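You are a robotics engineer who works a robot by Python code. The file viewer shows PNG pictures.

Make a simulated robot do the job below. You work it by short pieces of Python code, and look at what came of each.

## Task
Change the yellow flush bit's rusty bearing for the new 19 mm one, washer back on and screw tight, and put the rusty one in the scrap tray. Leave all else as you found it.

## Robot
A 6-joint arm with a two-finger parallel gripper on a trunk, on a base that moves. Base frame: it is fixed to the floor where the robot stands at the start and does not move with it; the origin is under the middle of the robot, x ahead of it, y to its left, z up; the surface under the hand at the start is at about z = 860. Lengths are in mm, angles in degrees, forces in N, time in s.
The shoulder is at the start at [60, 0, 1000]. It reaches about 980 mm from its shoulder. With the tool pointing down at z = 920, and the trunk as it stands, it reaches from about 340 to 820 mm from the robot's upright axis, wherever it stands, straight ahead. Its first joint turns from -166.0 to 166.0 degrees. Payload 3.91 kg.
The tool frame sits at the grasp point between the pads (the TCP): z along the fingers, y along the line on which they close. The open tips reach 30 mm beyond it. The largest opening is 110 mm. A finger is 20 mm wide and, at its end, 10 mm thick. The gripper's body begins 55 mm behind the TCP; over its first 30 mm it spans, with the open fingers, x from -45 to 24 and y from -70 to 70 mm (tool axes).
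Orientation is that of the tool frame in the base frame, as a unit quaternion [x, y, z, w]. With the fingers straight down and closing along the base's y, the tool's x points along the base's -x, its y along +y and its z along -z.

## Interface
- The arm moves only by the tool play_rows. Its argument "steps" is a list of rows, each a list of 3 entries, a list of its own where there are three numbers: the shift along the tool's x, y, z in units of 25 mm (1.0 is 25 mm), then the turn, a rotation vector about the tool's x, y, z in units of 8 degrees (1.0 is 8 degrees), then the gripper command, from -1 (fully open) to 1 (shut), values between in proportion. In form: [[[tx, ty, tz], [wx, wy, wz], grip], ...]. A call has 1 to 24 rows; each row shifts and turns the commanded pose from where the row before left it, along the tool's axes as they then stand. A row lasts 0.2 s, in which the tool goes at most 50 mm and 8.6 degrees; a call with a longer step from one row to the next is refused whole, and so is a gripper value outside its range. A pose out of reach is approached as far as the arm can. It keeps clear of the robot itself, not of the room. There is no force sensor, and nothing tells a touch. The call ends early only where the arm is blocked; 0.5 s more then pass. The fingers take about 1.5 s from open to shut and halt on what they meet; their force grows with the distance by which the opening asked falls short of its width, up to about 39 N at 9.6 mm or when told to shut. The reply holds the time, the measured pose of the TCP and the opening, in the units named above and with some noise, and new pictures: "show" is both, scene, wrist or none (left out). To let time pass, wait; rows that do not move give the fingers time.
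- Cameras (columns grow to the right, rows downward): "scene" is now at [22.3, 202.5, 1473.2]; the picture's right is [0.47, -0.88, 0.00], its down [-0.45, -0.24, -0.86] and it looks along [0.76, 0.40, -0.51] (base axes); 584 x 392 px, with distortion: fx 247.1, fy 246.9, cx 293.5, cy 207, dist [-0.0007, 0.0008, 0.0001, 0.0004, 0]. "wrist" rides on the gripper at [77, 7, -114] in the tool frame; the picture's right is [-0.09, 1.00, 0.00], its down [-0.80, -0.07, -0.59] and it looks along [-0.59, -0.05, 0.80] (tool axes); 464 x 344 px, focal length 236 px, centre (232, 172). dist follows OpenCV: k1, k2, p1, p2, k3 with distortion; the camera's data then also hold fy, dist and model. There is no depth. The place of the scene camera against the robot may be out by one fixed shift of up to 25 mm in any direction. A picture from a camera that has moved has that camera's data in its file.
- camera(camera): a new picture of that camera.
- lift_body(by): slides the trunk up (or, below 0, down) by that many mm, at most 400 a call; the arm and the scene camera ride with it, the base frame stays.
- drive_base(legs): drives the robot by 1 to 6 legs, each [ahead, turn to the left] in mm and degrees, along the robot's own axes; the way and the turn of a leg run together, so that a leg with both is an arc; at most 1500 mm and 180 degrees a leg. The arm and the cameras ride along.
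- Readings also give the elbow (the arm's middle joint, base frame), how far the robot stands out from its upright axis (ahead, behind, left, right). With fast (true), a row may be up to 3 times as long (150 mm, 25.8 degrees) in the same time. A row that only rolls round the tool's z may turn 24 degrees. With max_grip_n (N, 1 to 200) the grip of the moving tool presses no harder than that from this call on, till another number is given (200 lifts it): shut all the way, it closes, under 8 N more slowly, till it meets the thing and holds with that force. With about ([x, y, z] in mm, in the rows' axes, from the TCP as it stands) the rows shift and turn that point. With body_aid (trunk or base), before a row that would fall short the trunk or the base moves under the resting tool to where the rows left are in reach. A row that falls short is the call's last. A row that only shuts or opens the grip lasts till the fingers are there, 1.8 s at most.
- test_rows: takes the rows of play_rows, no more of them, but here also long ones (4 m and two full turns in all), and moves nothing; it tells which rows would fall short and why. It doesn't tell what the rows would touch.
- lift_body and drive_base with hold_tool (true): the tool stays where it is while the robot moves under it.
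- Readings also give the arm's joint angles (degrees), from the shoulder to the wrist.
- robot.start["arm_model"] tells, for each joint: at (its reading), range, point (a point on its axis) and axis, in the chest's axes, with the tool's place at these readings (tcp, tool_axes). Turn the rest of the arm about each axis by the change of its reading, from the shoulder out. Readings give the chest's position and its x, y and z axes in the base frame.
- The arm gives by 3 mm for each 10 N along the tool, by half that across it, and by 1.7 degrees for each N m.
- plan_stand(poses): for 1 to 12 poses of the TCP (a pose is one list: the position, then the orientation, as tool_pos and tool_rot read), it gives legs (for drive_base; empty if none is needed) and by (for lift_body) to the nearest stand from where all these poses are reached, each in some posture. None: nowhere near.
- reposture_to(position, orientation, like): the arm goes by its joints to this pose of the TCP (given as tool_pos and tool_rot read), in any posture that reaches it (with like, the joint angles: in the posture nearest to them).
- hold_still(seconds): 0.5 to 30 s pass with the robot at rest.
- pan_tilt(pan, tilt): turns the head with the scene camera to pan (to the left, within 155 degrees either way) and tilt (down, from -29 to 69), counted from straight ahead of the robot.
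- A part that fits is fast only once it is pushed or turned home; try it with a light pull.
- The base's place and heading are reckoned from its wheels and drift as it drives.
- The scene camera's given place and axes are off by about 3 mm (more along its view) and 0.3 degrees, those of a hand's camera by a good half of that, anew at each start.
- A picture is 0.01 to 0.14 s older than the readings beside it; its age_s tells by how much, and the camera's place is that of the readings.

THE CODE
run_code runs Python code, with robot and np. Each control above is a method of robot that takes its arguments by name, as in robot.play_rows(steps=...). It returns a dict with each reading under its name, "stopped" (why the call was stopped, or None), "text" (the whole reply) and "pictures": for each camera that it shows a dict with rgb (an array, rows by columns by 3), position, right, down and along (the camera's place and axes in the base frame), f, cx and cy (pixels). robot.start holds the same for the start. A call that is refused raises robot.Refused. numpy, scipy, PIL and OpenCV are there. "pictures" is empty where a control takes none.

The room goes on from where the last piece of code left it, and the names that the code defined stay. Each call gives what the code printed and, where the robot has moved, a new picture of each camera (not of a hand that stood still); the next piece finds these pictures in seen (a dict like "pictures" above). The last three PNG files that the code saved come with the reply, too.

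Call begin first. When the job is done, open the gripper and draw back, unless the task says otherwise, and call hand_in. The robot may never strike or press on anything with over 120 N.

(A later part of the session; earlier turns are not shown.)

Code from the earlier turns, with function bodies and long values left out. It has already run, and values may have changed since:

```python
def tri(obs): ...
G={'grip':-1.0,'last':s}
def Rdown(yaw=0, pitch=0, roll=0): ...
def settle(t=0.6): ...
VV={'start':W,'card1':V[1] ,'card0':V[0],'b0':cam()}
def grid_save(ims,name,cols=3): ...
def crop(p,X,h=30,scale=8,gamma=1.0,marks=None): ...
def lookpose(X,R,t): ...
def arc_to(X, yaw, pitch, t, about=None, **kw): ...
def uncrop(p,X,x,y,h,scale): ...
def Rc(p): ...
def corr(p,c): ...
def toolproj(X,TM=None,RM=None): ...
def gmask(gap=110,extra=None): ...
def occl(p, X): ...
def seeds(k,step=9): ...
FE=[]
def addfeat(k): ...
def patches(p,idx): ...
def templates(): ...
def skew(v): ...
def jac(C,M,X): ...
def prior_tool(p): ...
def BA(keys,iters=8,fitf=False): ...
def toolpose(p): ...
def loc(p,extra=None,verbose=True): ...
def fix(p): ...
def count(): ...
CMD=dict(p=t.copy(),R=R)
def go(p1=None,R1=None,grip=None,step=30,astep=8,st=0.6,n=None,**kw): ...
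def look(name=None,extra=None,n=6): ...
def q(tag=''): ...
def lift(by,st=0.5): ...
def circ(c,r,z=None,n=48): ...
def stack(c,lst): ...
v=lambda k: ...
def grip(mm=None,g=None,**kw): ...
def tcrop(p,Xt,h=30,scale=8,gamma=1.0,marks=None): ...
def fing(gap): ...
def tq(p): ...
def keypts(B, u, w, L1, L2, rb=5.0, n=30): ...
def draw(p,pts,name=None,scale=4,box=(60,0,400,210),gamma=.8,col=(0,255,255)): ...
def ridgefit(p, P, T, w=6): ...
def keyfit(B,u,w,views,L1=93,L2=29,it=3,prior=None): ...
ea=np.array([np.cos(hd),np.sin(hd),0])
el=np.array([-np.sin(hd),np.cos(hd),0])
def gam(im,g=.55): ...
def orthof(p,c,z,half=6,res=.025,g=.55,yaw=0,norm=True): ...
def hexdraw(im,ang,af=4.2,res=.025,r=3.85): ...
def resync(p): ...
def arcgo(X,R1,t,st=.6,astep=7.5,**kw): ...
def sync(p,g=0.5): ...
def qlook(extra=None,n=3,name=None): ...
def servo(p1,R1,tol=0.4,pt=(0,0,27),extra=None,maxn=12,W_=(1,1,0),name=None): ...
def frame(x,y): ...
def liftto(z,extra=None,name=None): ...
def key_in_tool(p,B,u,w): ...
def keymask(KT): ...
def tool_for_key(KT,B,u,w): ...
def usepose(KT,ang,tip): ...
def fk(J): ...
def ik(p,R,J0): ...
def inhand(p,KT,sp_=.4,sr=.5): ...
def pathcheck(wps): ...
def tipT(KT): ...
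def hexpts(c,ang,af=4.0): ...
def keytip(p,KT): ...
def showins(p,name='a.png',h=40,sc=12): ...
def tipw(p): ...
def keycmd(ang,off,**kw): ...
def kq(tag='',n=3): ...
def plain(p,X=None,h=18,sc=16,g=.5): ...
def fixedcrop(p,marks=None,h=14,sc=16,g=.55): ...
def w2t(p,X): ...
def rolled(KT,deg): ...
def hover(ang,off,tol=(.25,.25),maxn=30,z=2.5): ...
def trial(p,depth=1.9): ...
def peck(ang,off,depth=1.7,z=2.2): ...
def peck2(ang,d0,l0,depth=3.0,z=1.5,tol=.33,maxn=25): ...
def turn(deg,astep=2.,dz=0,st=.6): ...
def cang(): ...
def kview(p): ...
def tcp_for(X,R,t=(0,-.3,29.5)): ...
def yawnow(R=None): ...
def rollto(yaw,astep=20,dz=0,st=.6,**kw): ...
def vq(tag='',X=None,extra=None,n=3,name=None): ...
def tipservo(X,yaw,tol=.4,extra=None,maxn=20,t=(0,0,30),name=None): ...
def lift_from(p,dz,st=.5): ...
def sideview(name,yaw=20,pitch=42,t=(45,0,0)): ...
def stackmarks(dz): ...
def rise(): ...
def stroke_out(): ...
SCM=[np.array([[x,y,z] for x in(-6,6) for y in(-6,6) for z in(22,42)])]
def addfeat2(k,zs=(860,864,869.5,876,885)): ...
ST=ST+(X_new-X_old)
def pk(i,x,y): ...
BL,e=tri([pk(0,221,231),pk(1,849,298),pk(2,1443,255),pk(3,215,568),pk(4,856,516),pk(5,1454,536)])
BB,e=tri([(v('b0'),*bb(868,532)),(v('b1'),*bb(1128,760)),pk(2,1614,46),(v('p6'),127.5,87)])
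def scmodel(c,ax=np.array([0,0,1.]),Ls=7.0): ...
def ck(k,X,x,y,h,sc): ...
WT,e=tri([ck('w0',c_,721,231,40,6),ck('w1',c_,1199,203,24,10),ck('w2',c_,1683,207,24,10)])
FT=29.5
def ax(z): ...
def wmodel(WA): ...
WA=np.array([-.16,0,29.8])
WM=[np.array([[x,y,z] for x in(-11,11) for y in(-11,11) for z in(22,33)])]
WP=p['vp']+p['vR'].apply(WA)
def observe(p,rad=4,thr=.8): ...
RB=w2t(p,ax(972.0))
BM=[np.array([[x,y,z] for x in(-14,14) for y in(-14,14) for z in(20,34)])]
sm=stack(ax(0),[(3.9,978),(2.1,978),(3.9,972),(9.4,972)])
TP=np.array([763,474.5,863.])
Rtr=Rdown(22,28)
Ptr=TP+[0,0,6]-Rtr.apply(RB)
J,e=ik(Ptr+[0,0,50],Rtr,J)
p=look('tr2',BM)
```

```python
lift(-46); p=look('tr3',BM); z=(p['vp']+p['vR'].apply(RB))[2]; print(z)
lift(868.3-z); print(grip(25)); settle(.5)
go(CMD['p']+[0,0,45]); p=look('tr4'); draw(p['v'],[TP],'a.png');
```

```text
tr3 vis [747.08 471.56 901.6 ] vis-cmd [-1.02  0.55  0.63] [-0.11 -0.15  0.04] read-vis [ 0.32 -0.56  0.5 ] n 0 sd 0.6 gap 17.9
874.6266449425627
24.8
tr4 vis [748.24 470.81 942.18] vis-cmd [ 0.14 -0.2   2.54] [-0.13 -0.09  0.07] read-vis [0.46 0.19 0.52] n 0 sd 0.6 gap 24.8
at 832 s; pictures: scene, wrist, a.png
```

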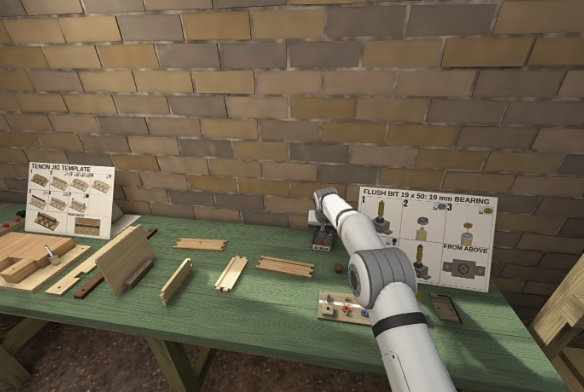

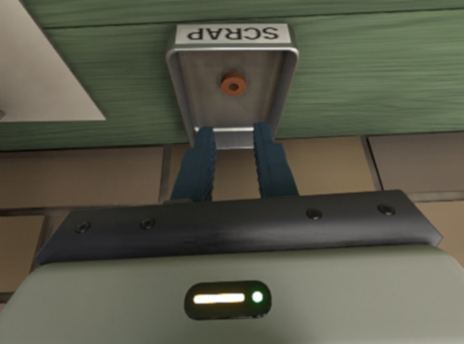

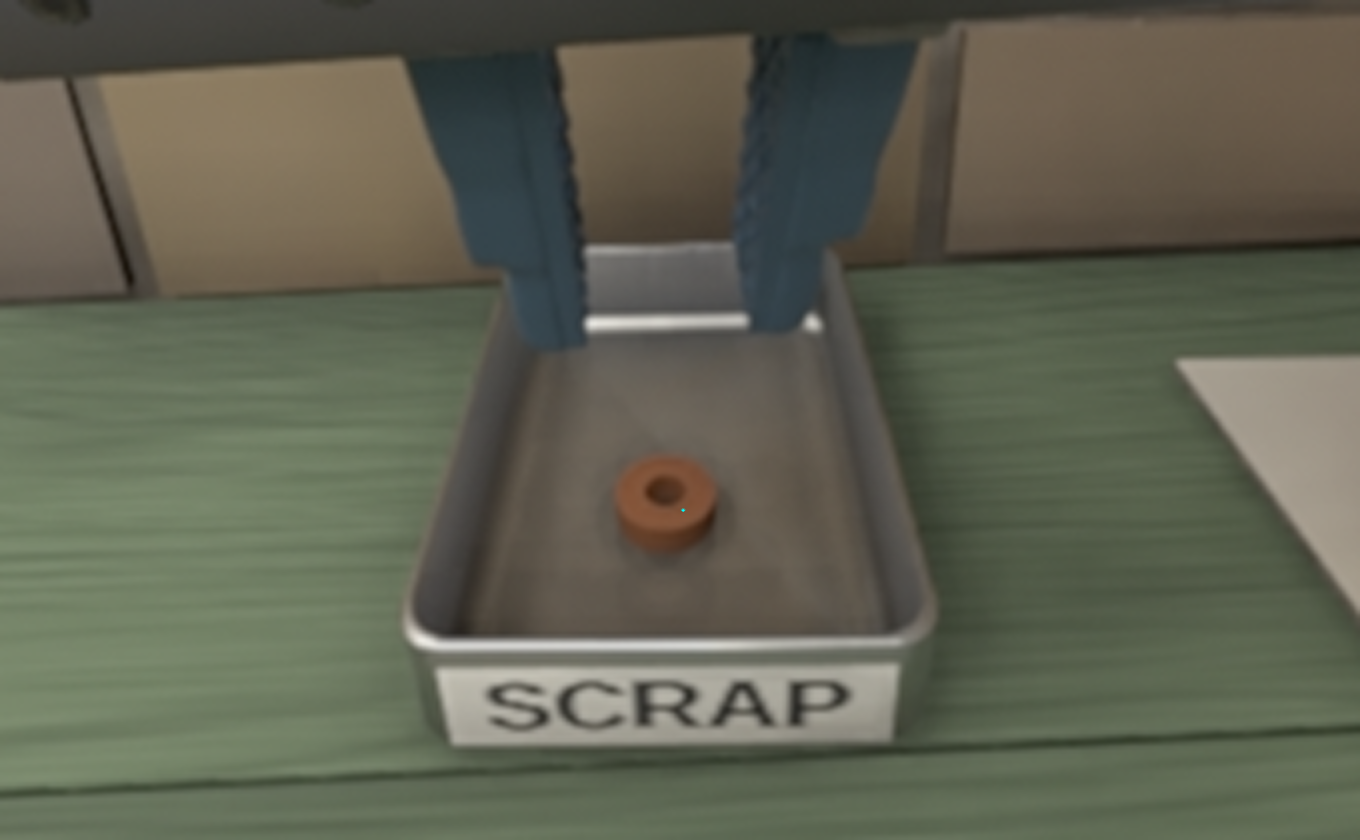

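```python
go([640,420,1010],Rtr); go([530,290,1020],Rdown(20)); grip(30); p=qlook(); sync(p,.9)
go(lookpose(BB,Rdown(20),[40,0,50]),Rdown(20)); p=look('bl0',n=8)
arcgo(BB,Rdown(-15,30),[40,0,35]); p=look('bl1',n=8)
arcgo(BB,Rdown(20),[25,0,55]); p=look('bl2',n=8); G['yaw']=20
def bmodel(c,h=6.): return np.vstack([circ(c,9.5,c[2],32),circ(c,4,c[2],16),circ(c,9.5,c[2]-h,32)])
grid_save([crop(v(k),BB,24,12,.7,bmodel(BB)) for k in('bl0','bl1','bl2')],'a.png',3)
bz=np.array([f['X'] for f in FE if f['n']>=5 and 5<(f['X']-[485.3,203.9,0])@ea<80 and 5<(f['X']-[485.3,203.9,0])@el<150]); print(np.percentile(bz[:,2],[10,25,50,75]))
```

```text
bl0 vis [545.04 254.41 925.65] vis-cmd [ 0.75 -2.01  0.26] [0.06 0.04 0.17] read-vis [-0.14  0.09  1.45] n 81 sd 0.15 gap 30.0
bl1 vis [524.6  236.64 925.45] vis-cmd [ 1.33 -1.66 -0.25] [ 0.23 -0.14 -0.  ] read-vis [-1.1   1.16 -0.65] n 74 sd 0.14 gap 30.0
bl2 vis [531.65 250.26 929.43] vis-cmd [ 1.45 -1.03 -0.96] [ 0.2  -0.24  0.16] read-vis [ 0.25 -0.76  0.47] n 82 sd 0.15 gap 30.0
[870.37 870.44 870.9  875.57]
at 844 s; pictures: scene, wrist, a.png
```

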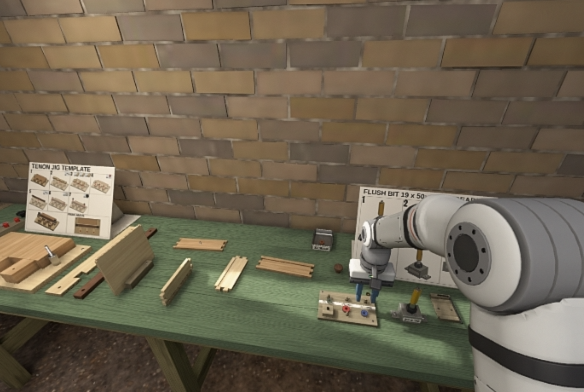

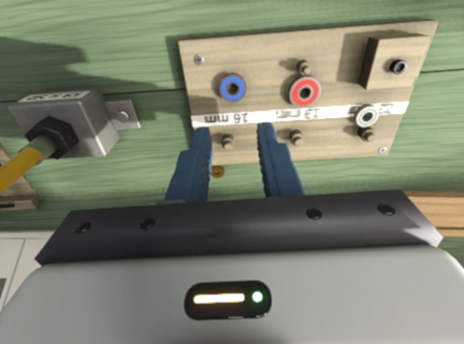

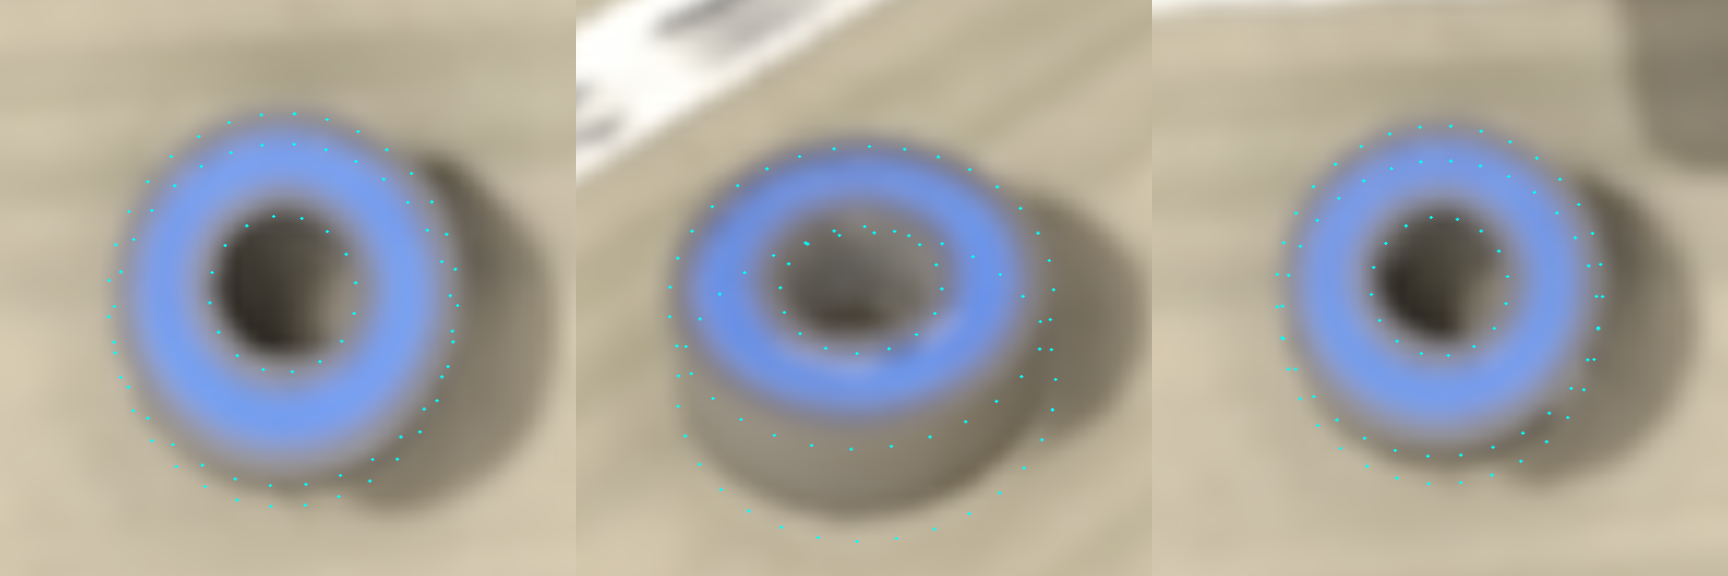

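```python
BB2,e=tri([ck('bl0',BB,284,284,24,12),ck('bl1',BB,858,276,24,12),ck('bl2',BB,1441,275,24,12)]);print(BB2,e); BB=BB2
R=Rdown(20); go(BB+[0,0,15+FT],R)
p=tipservo(BB+[0,0,3],20,.35,t=(0,0,FT))
lift_from(p,871.3-BB[2]-3-p['e'][2]); p=qlook(n=4,name='nb0'); print(p['vp']-BB-[0,0,FT])
print(grip(0,max_grip_n=30)); p=qlook(BM,n=4,name='nb1'); print(p['vp']-BB-[0,0,FT])
NB=w2t(p,BB); print(NB)
lift(25); p=qlook(BM,n=8,name='nb2'); print(p['gap'])
def nbm(c): return np.vstack([circ(c,9.5,c[2],32),circ(c,4,c[2],16),circ(c,6.9,c[2],16)])
grid_save([tcrop(VV[k],[0,0,27],24,12,.6,nbm(NB)) for k in('nb0','nb1','nb2')],'a.png',3)
```

```text
[507.1  242.73 875.83] [[-0.0, 0.1], [0.0, 0.0], [0.0, -0.1]]
tipservo 2 e [-0.07 -0.09  0.07] n 72 sd 0.17
[ 0.06 -0.03 -4.46]
17.9
[ 0.3   0.03 -4.64]
[ 0.19  0.08 24.86]
17.9
at 852 s; pictures: scene, wrist, a.png
```

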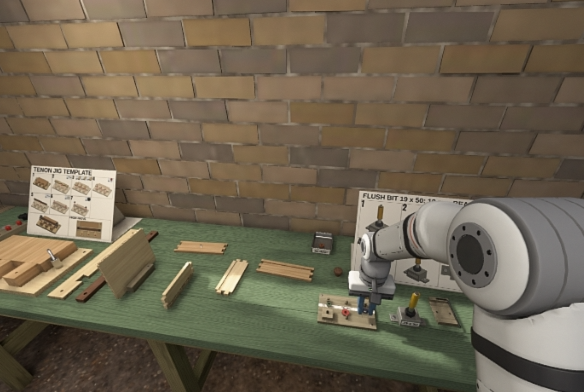

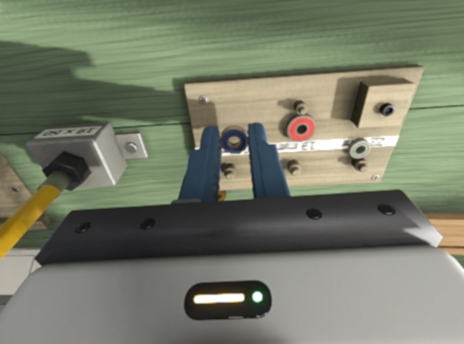

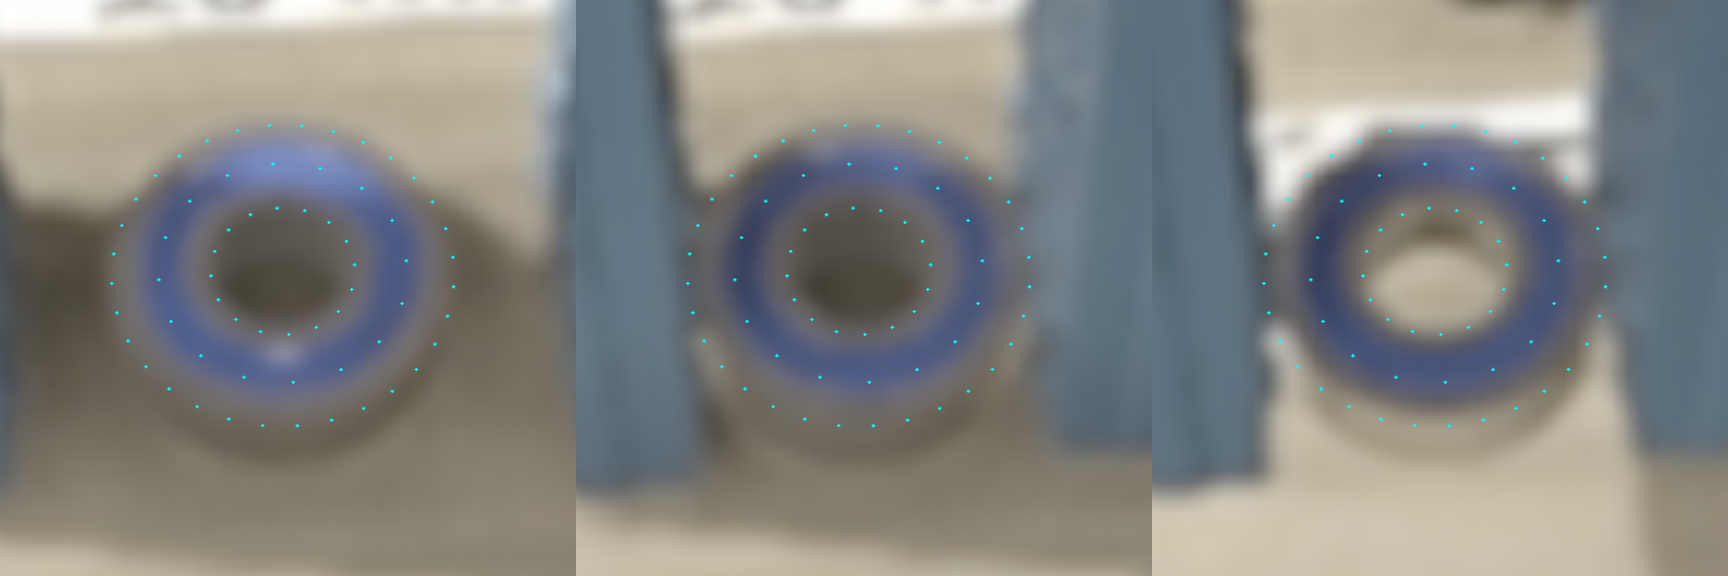

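```python
NBb=np.array([.19,-.05,30.7])
go(CMD['p']+[0,0,110]); go(ax(1030),R); p=qlook(BM); sync(p,.9); print(G['last']['chest position'])
p=tipservo(ax(980.3),20,.25,BM,30,t=NBb); zc=980.3+p['e'][2]; CMD['p']=p['vp'].copy()
ims=[tcrop(p,[0,0,27],24,10,.6)]
for z in (977.0,975.0,973.0,971.5):
    lift(z-zc); zc=z; p=qlook(BM,4); t_=p['vp']+p['vR'].apply(NBb)-ax(0); print(z,t_,p['gap']); ims.append(tcrop(p,[0,0,27],24,10,.6))
    if t_[2]-z>.9: break
grid_save(ims,'a.png',3)
```

```text
[-0.7, 0.7, 1023.0]
tipservo 7 e [ 0.22 -0.11 -0.23] n 164 sd 0.17
977.0 [  0.45  -0.07 977.61] 17.9
975.0 [ -0.06  -0.27 975.22] 17.9
973.0 [  0.08  -0.28 972.88] 17.9
971.5 [  0.14  -0.26 971.73] 17.9
at 868 s; pictures: scene, wrist, a.png
```

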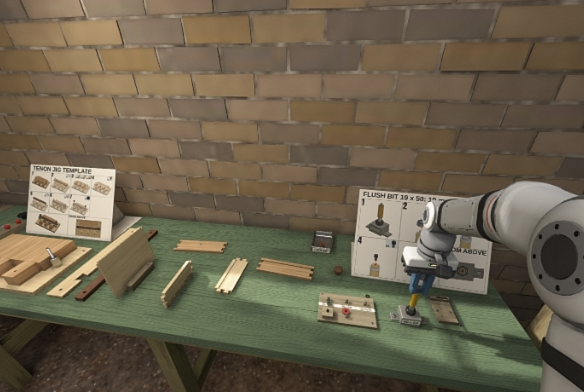

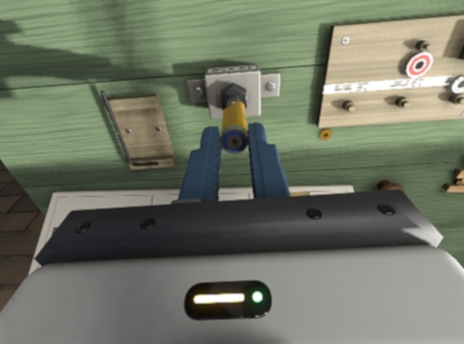

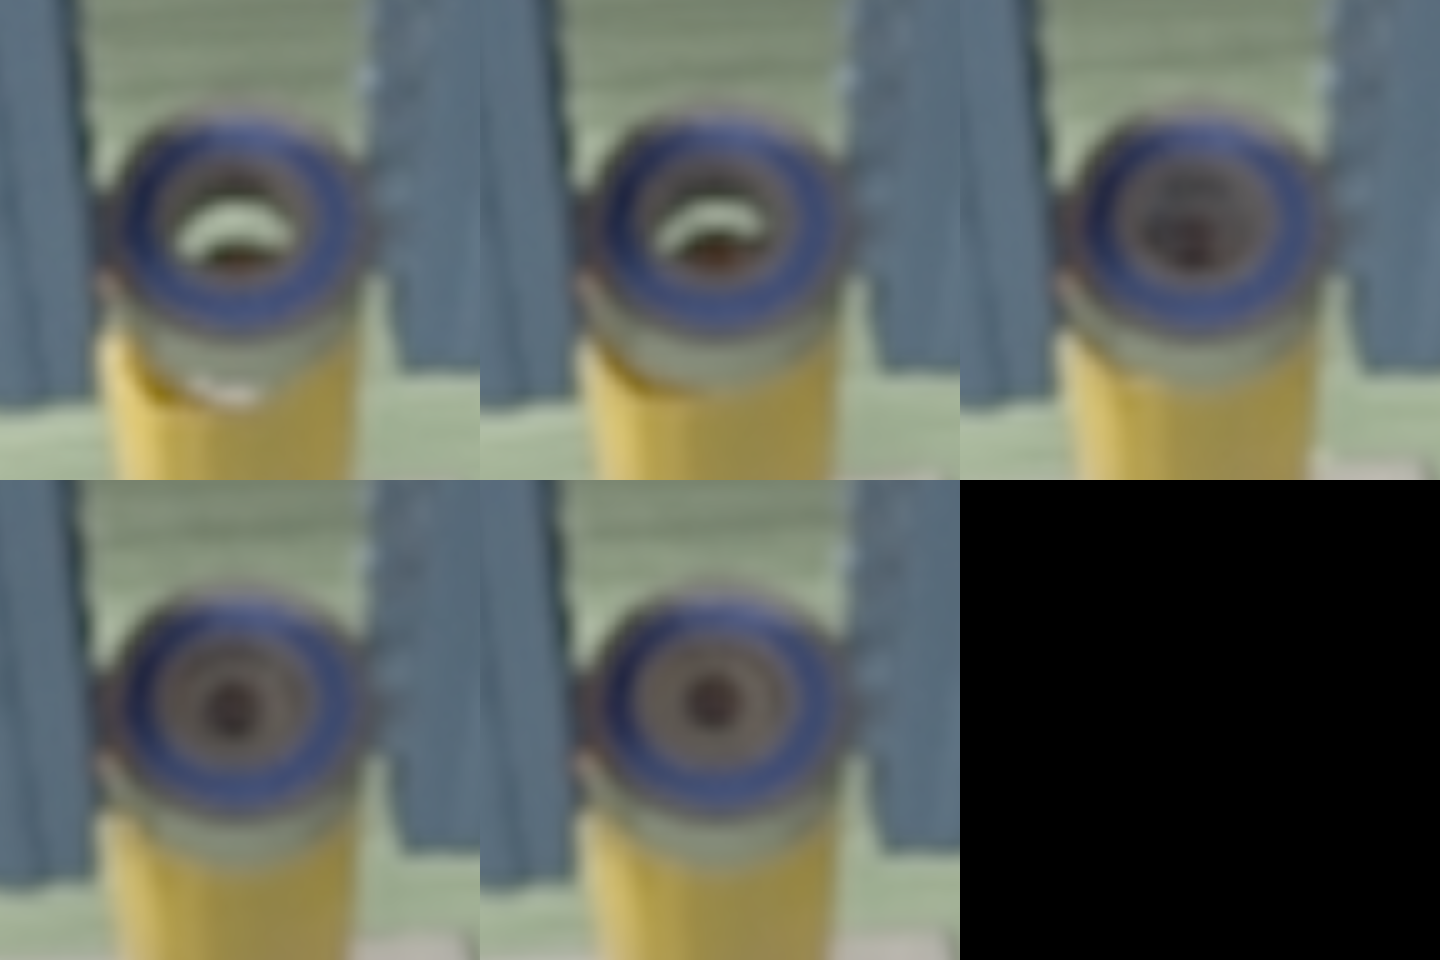

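```python
for z in (970.3,969.0):
    lift(z-zc); zc=z; p=qlook(BM,4); print(z,p['vp']+p['vR'].apply(NBb)-ax(0))
lift(971.7-zc); print(grip(28)); lift(20); p=qlook(n=6,name='nb3'); CMD['p']=p['vp'].copy()
i0=crop(p['v'],ax(976),24,12,.6,bmodel(ax(977.7)))
go(np.r_[WP[:2],1040],R); grip(22); go(WP+[0,0,50],R); p=qlook(); sync(p,.9)
p=tipservo(WP+[0,0,6],20,.35,t=(0,0,FT),name='wp1')
i1=crop(p['v'],WP,24,12,.7,np.vstack([circ(WP,6.8,WP[2]+3,24),circ(WP,2.55,WP[2]+3,12)]))
grid_save([i0,i1],'a.png',2)
```

```text
970.3 [  0.15  -0.25 971.74]
969.0 [  0.13  -0.24 971.77]
27.8
tipservo 2 e [ 0.1   0.19 -0.53] n 39 sd 0.14
at 881 s; pictures: scene, wrist, a.png
```

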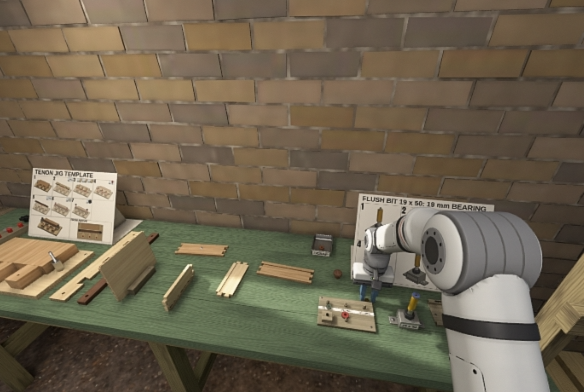

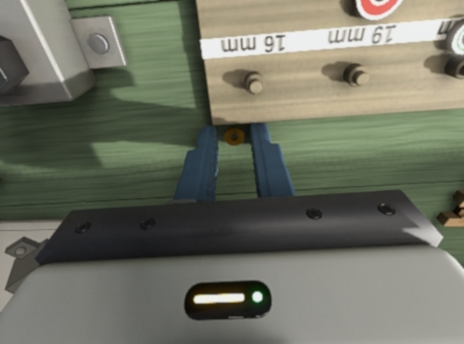

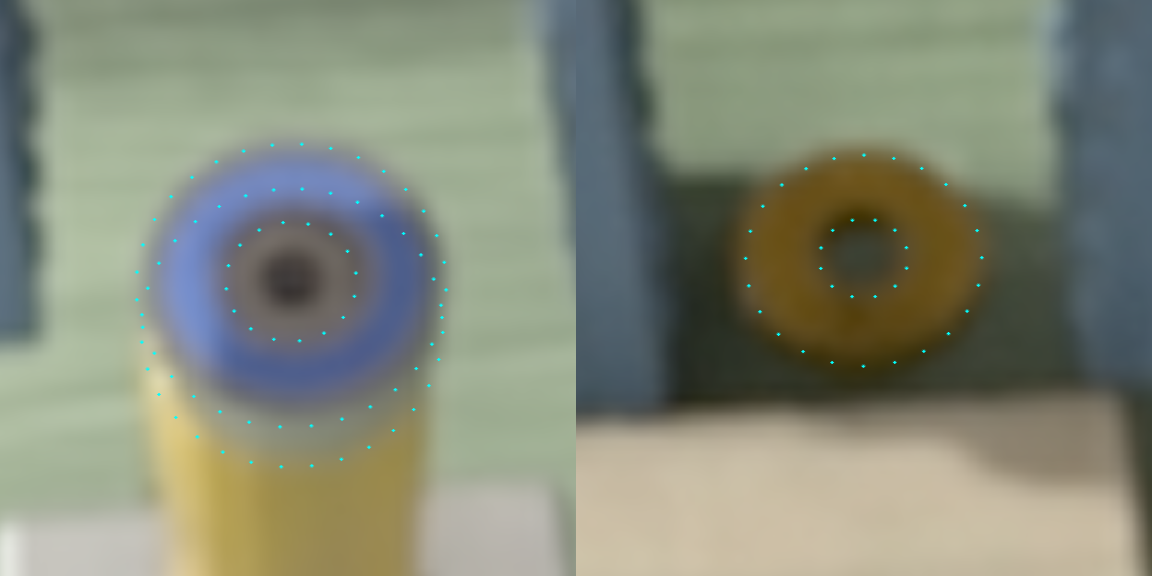

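```python
lift_from(p,.55-6-p['e'][2]); p=qlook(n=4); print(p['vp']-WP-[0,0,FT])
print(grip(0,max_grip_n=15)); p=qlook(WM,n=4,name='wb1'); print(p['vp']-WP-[0,0,FT]); WA2=w2t(p,WP); print(WA2)
lift(20); p=qlook(WM,n=8,name='wb2'); print(p['gap']); CMD['p']=p['vp'].copy()
go(CMD['p']+[0,0,125]); go(ax(1030),R); p=qlook(WM,8,'wb3'); sync(p,.9)
grid_save([tcrop(VV[k],[0,0,28],18,14,.6,wmodel(WA)) for k in('wa2','wb1','wb2','wb3')],'a.png',4)
```

```text
[0.25 0.22 0.12]
13.0
[-0.66  0.36  0.08]
[-0.44 -0.34 29.59]
13.0
at 890 s; pictures: scene, wrist
```

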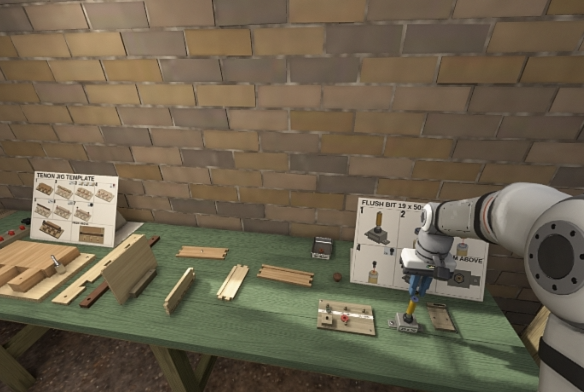

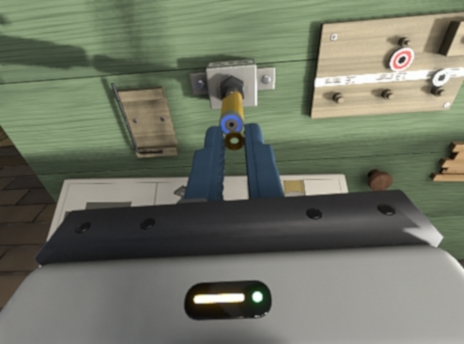

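```python
grid_save([tcrop(VV[k],[0,0,28],18,14,.6,wmodel(WA)) for k in('wa2','wb1','wb2','wb3')],'c.png',4)
import os; print(os.listdir('.'))
```

```text
['now.json', '.link', '.new', 'a.png', '.mark', 'c.png', '.shown', 'vl.py', 'printed.txt', '__pycache__', 'pics', 'b.png']
at 890 s; pictures: none, as the robot has not moved
```

```python
grid_save([tcrop(VV[k],[0,0,28],18,14,.6,wmodel(WA)) for k in('wa2','wb1','wb2','wb3')],'c.png',2)
```

```text
at 890 s; pictures: c.png
```

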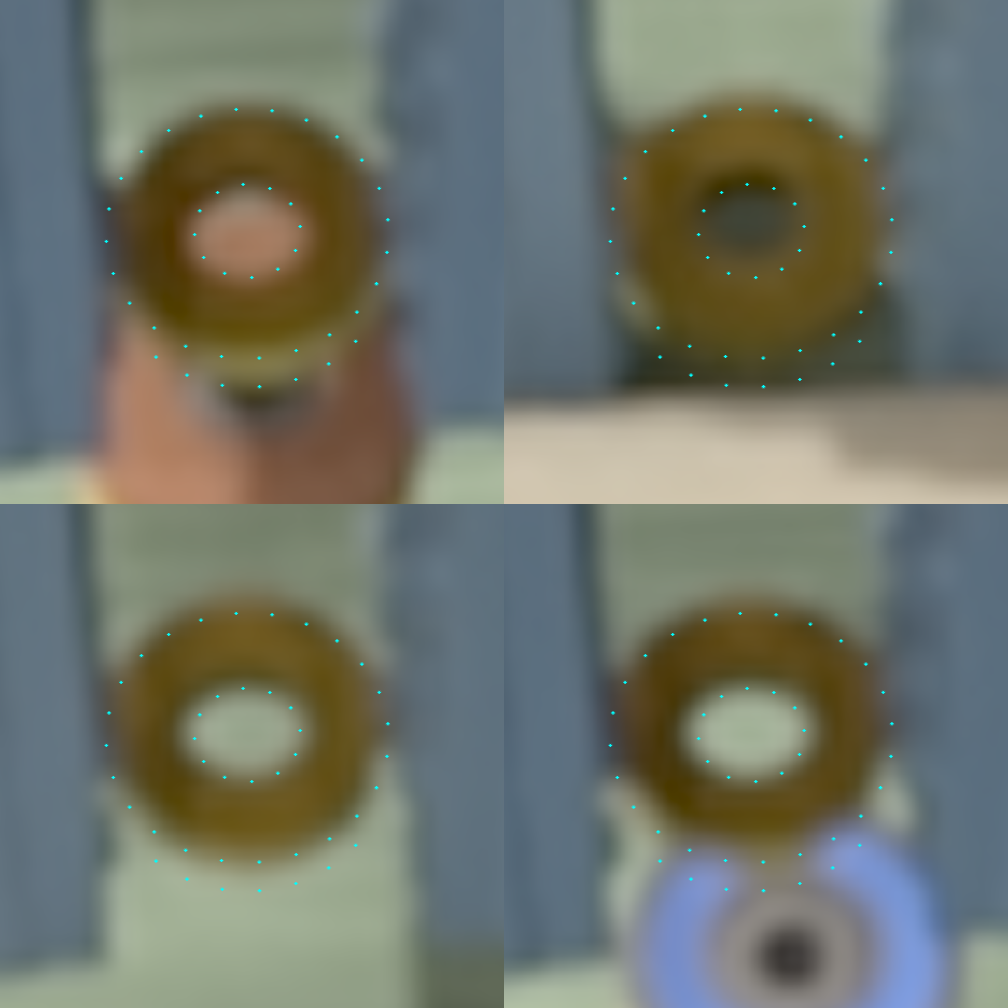

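```python
WA2=np.array([-.7,0,29.6])
p=tipservo(ax(980.0),20,.22,WM,40,t=WA2); zc=980+p['e'][2]; CMD['p']=p['vp'].copy()
for z in (977.7,):
    lift(z-zc); zc=z; p=qlook(WM,6); t_=p['vp']+p['vR'].apply(WA2)-ax(0); print(z,t_,p['gap'])
VV['wb4']=p
grid_save([tcrop(VV[k],[0,0,28],18,14,.5,wmodel(WA2)) for k in('wa1','wb4')],'a.png',2)
```

```text
tipservo 8 e [-0.11  0.15 -0.97] n 167 sd 0.17
977.7 [  0.02   0.21 978.09] 13.0
at 898 s; pictures: scene, wrist, a.png
```

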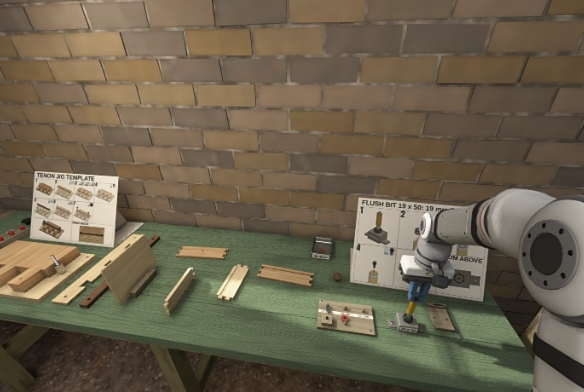

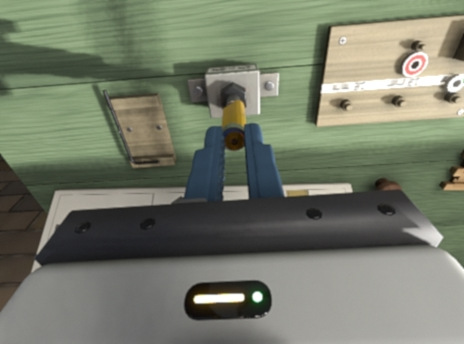

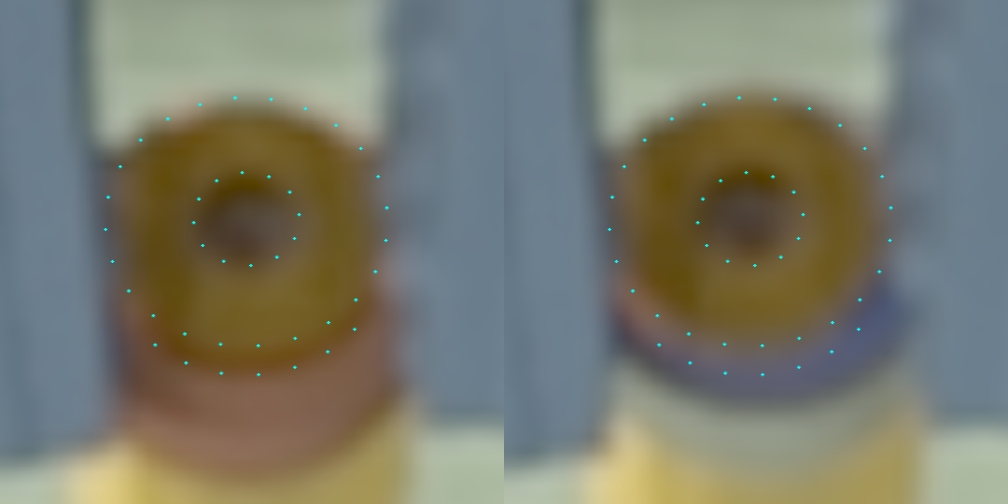

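```python
print(grip(22)); lift(20); p=qlook(); CMD['p']=p['vp'].copy(); grip(30)
arcgo(ST,Rdown(20),[30,0,55]);arcgo(ST,Rdown(20),[55,3,20]); arcgo(ST,Rdown(20),[58,3,-35]); p=look('w3',n=8)
arcgo(ST,Rdown(20),[50,0,0]); arcgo(ST,Rdown(-40,30),[45,0,0]); p=look('w4',n=8)
arcgo(ST,Rdown(20),[50,0,10]);arcgo(ST,Rdown(20),[30,0,65]); G['yaw']=20
wm=stack(WT,[(6.8,WT[2]),(2.65,WT[2]),(9.4,WT[2]-3.1),(9.4,WT[2]-9)])
grid_save([crop(v(k),ST-[0,0,8],h,300//h,.6,wm) for k,h in [('w0',50),('w3',50),('w2',30),('w4',30)]],'a.png',2)
```

```text
22.2
w3 vis [620.99 146.94 949.58] vis-cmd [-0.49  0.81 -0.53] [ 0.07 -0.07  0.34] read-vis [-0.29 -1.14 -0.18] n 79 sd 0.15 gap 29.8
w4 vis [ 594.31  103.9  1007.2 ] vis-cmd [-1.51 -0.16 -0.4 ] [ 0.22 -0.32  0.35] read-vis [0.59 0.2  0.3 ] n 93 sd 0.19 gap 29.8
at 916 s; pictures: scene, wrist, a.png
```

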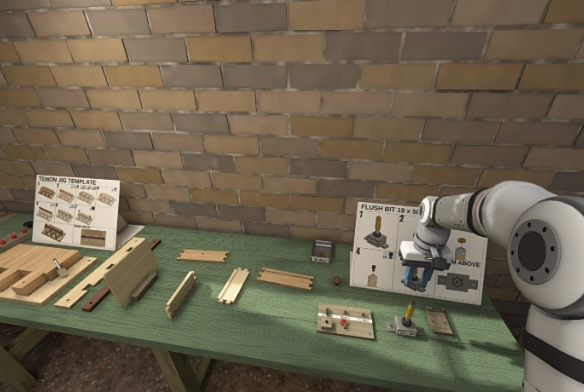

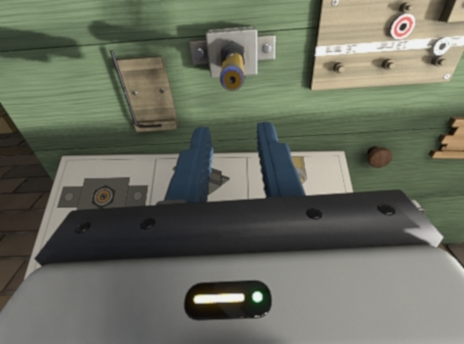

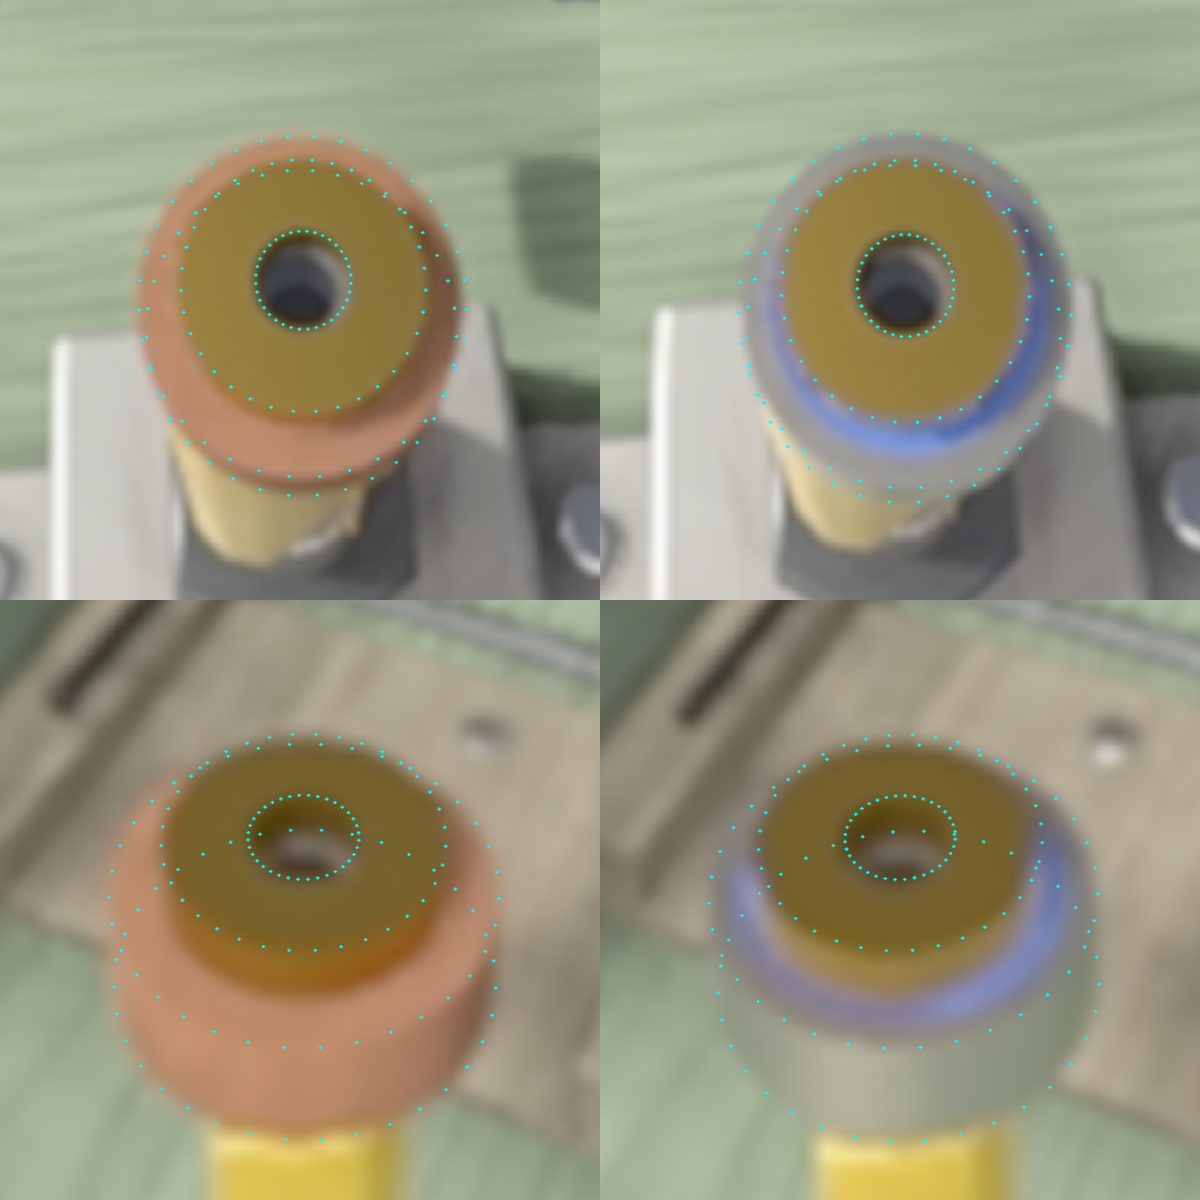

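```python
go([500,300,1050],R); print(G['last']['chest position']); lift(-60)
SH=BL+[0,0,4.3]
go(lookpose(SH,R,[45,0,90]),R); p=qlook(); sync(p,.9)
sn=[]
for i,(yaw,pitch,t) in enumerate([(20,0,[50,0,42]),(20,30,[40,0,30]),(-30,28,[40,0,30]),(20,0,[25,0,50])]):
    arcgo(SH,Rdown(yaw,pitch),t); p=look(f'sp{i}',n=8); sn.append(f'sp{i}')
grid_save([crop(v(k),SH,16,15,.6,stack(SH,[(3.8,SH[2]),(3.8,BL[2])])[::2]) for k in sn],'a.png',4)
```

```text
[-0.4, -0.2, 1065.1]
sp0 vis [509.8  354.28 930.76] vis-cmd [-0.62 -0.07  0.6 ] [-0.1  -0.27  0.27] read-vis [-0.3   0.42  0.34] n 89 sd 0.14 gap 29.8
sp1 vis [482.   346.41 933.59] vis-cmd [ 0.11  2.44 -0.55] [-0.13  0.09 -0.25] read-vis [-1.    0.39 -0.09] n 66 sd 0.17 gap 29.8
sp2 vis [482.28 325.75 932.27] vis-cmd [ 0.45 -0.89 -1.16] [ 0.08 -0.21  0.01] read-vis [-0.18  1.35  0.83] n 64 sd 0.17 gap 29.8
sp3 vis [486.63 347.36 936.85] vis-cmd [-0.3   1.56 -1.31] [ 0.4  -0.11  0.12] read-vis [-0.13 -0.46 -0.85] n 81 sd 0.17 gap 29.8
at 930 s; pictures: scene, wrist, a.png
```

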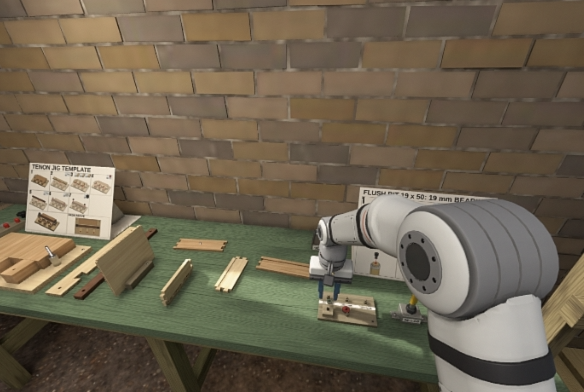

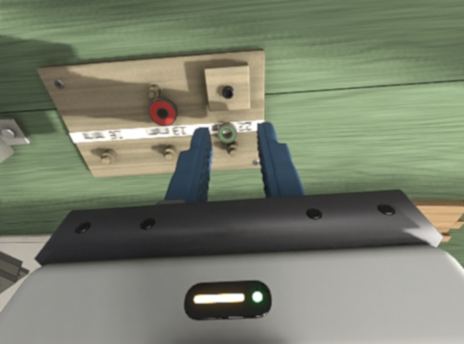

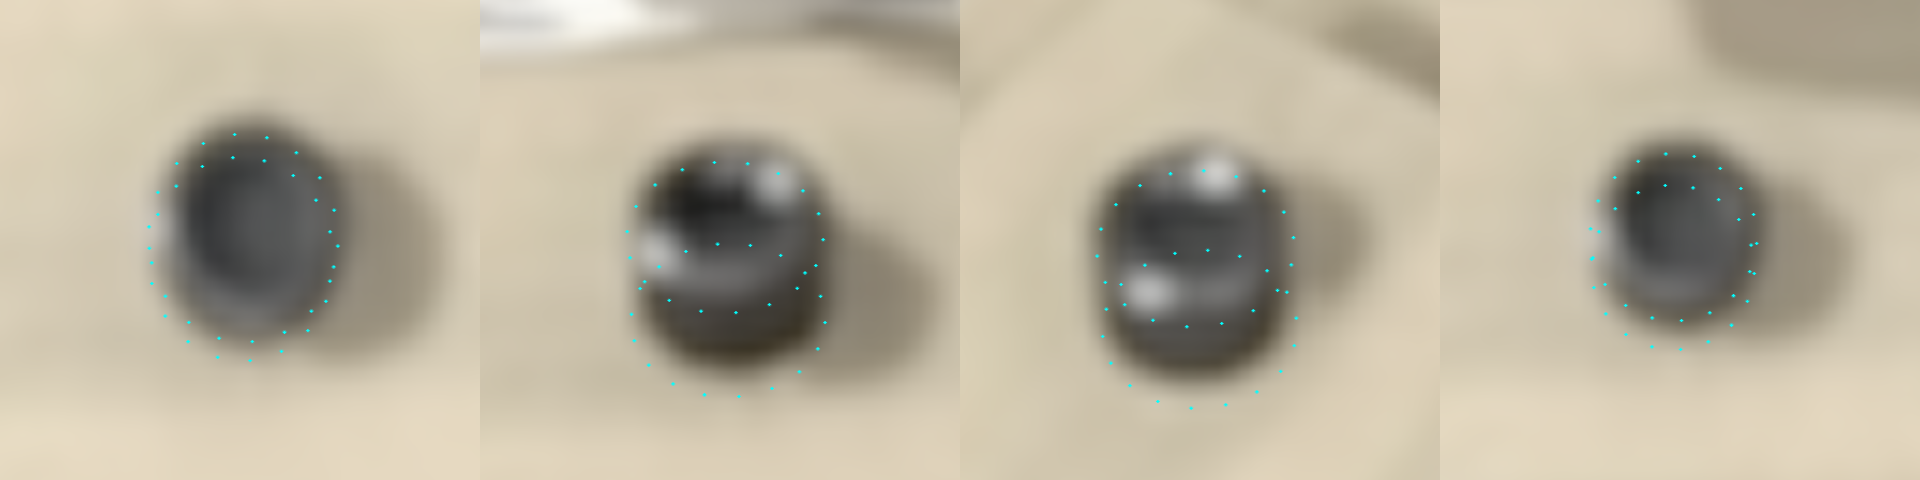

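```python
SM,e=tri([ck(k,SH,x,y,16,15) for k,(x,y) in zip(sn,[(252,228),(735,256),(1193,258),(1679,232)])]);print(SM,SM-BL,e)
grip(17); G['yaw']=20; SBz=SM[2]-2.1
go(SM+[0,0,15+FT],R)
p=tipservo(SM+[0,0,4],20,.25,t=(0,0,FT),maxn=30)
lift_from(p,SBz+.5-SM[2]-4-p['e'][2]); p=qlook(n=6,name='sq0'); print(p['vp']-SM-[0,0,FT])
print(grip(0,max_grip_n=25)); p=qlook(SCM,n=6,name='sq1'); print(p['vp']-SM-[0,0,FT]); SB=w2t(p,np.r_[SM[:2],SBz]); print(SB)
lift(4); lift(16); p=qlook(SCM,n=8,name='sq2'); CMD['p']=p['vp'].copy(); print(p['gap'])
def scmodel(c,Ls=7.5): return np.array(c)+np.vstack([circ([0,0,0],3.8,-4.2,20),circ([0,0,0],3.8,0,20)[[0,1,2,3,4,16,17,18,19]],circ([0,0,0],2,Ls,12)])
grid_save([tcrop(VV[k],[0,0,32],16,15,.5,scmodel(SB)) for k in ['sq0','sq1','sq2']],'a.png',3)
```

```text
[464.08 337.02 886.69] [ 0.64 -0.23  2.83] [[0.0, -0.0], [-0.0, 0.2], [0.1, -0.2], [-0.1, -0.1]]
tipservo 12 e [-0.05 -0.24 -1.19] n 43 sd 0.23
[ 0.09 -0.06 -1.33]
6.9
[ 0.35  0.1  -1.68]
[ 0.33  0.04 29.92]
6.9
at 950 s; pictures: scene, wrist, a.png
```

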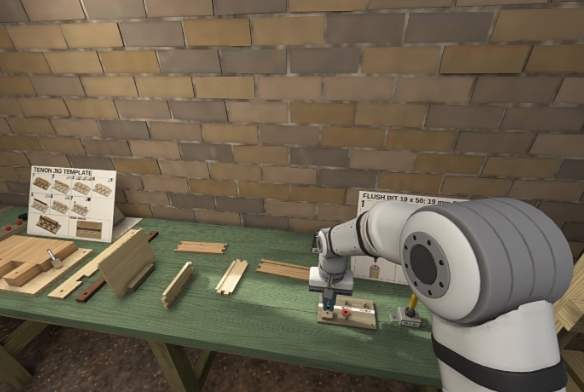

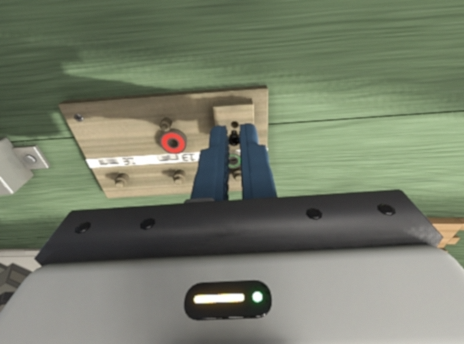

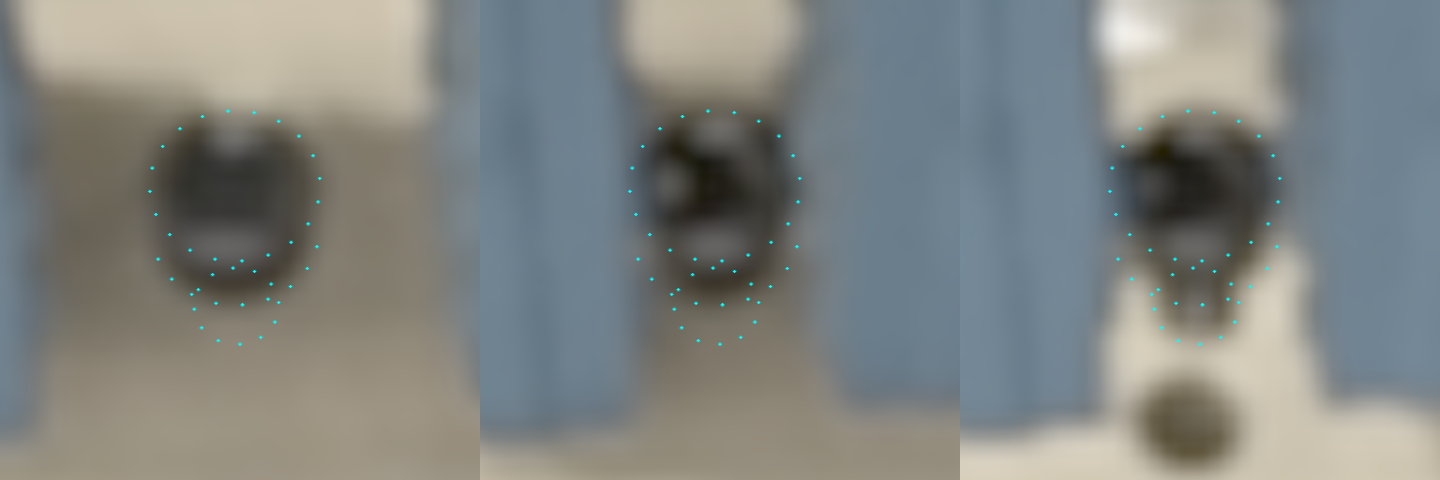

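```python
TS=np.array([.3,.2,37.4])
go(CMD['p']+[0,0,115]); go(ax(1045),R); rollto(180,15); p=qlook(SCM); sync(p,.9)
p=tipservo(ax(983.5),180,.2,SCM,40,t=TS); zc=983.5+p['e'][2]; CMD['p']=p['vp'].copy()
ims=[tcrop(p,[0,0,34],16,12,.5)]
for z in (979.8,978.0,976.8,975.8):
    lift(z-zc); zc=z; p=qlook(SCM,4); t_=p['vp']+p['vR'].apply(TS)-ax(0); print(z,t_,p['gap']); ims.append(tcrop(p,[0,0,34],16,12,.5))
    if t_[2]-z>1.0: break
grid_save(ims,'a.png',5)
```

```text
tipservo 2 e [-0.19  0.05 -1.44] n 153 sd 0.22
979.8 [  0.01   0.04 980.  ] 6.9
978.0 [ -0.33  -0.23 979.47] 6.9
at 962 s; pictures: scene, wrist, a.png
```

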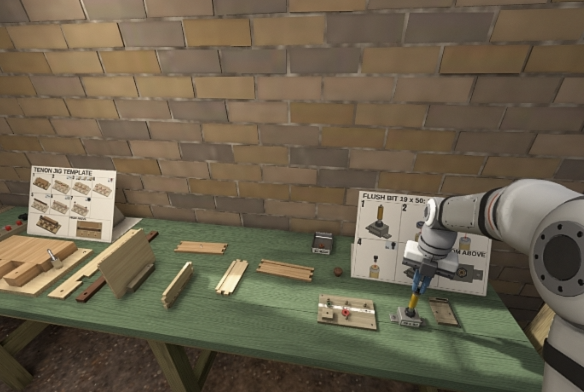

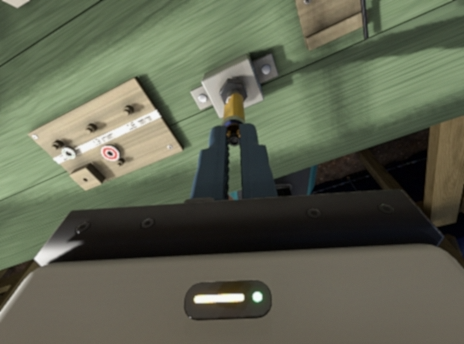

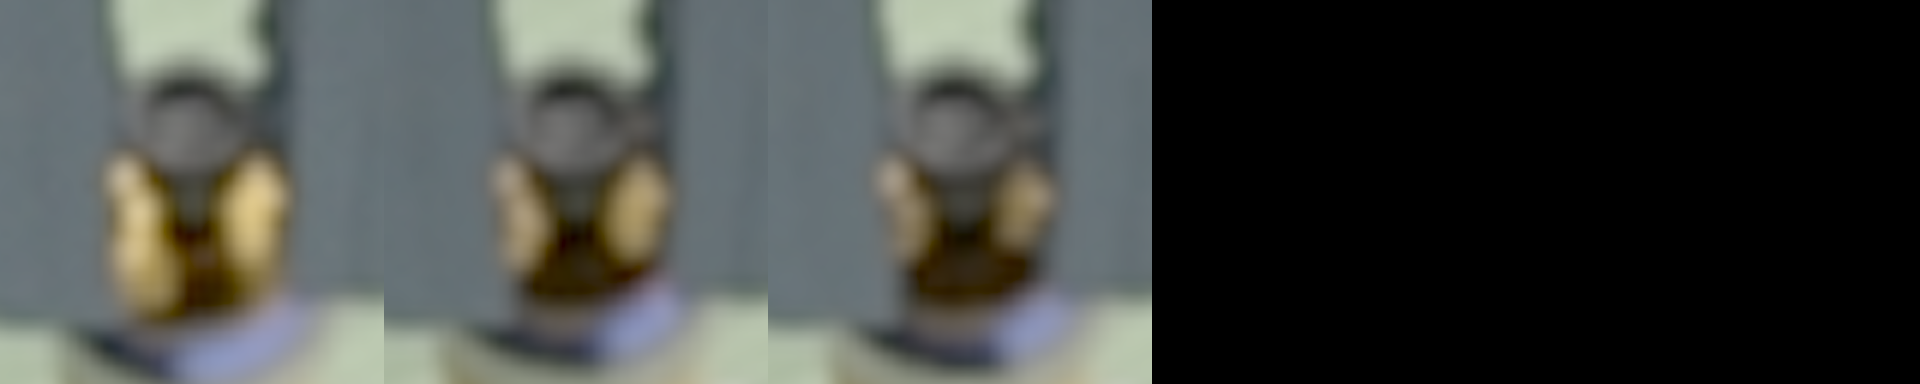

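```python
def sq(tag='',n=4):
    p=qlook(SCM,n); t_=p['vp']+p['vR'].apply(TS)-ax(0); p['t_']=t_; print(tag,t_,'head bottom rise',round(t_[2]+7.5-981,2),'yaw',round(yawnow(p['vR']),1),'gap',p['gap'],'n',p['nobs'],'t',G['last']['t']); return p
p=sq('now',8); ims=[tcrop(p,[0,0,34],20,12,.45)]
rollto(150,10); p=sq('150',8); ims.append(tcrop(p,[0,0,34],20,12,.45))
rollto(180,10); p=sq('180',8); ims.append(tcrop(p,[0,0,34],20,12,.45))
grid_save(ims,'a.png',3)
```

```text
now [ -0.34  -0.22 979.45] head bottom rise 5.95 yaw 180.0 gap 6.9 n 158 t 962.2
150 [  0.55  -0.16 977.55] head bottom rise 4.05 yaw 150.0 gap 6.9 n 132 t 964.0
180 [  0.45   0.07 977.72] head bottom rise 4.22 yaw -179.8 gap 6.9 n 154 t 965.6
at 966 s; pictures: scene, wrist, a.png
```

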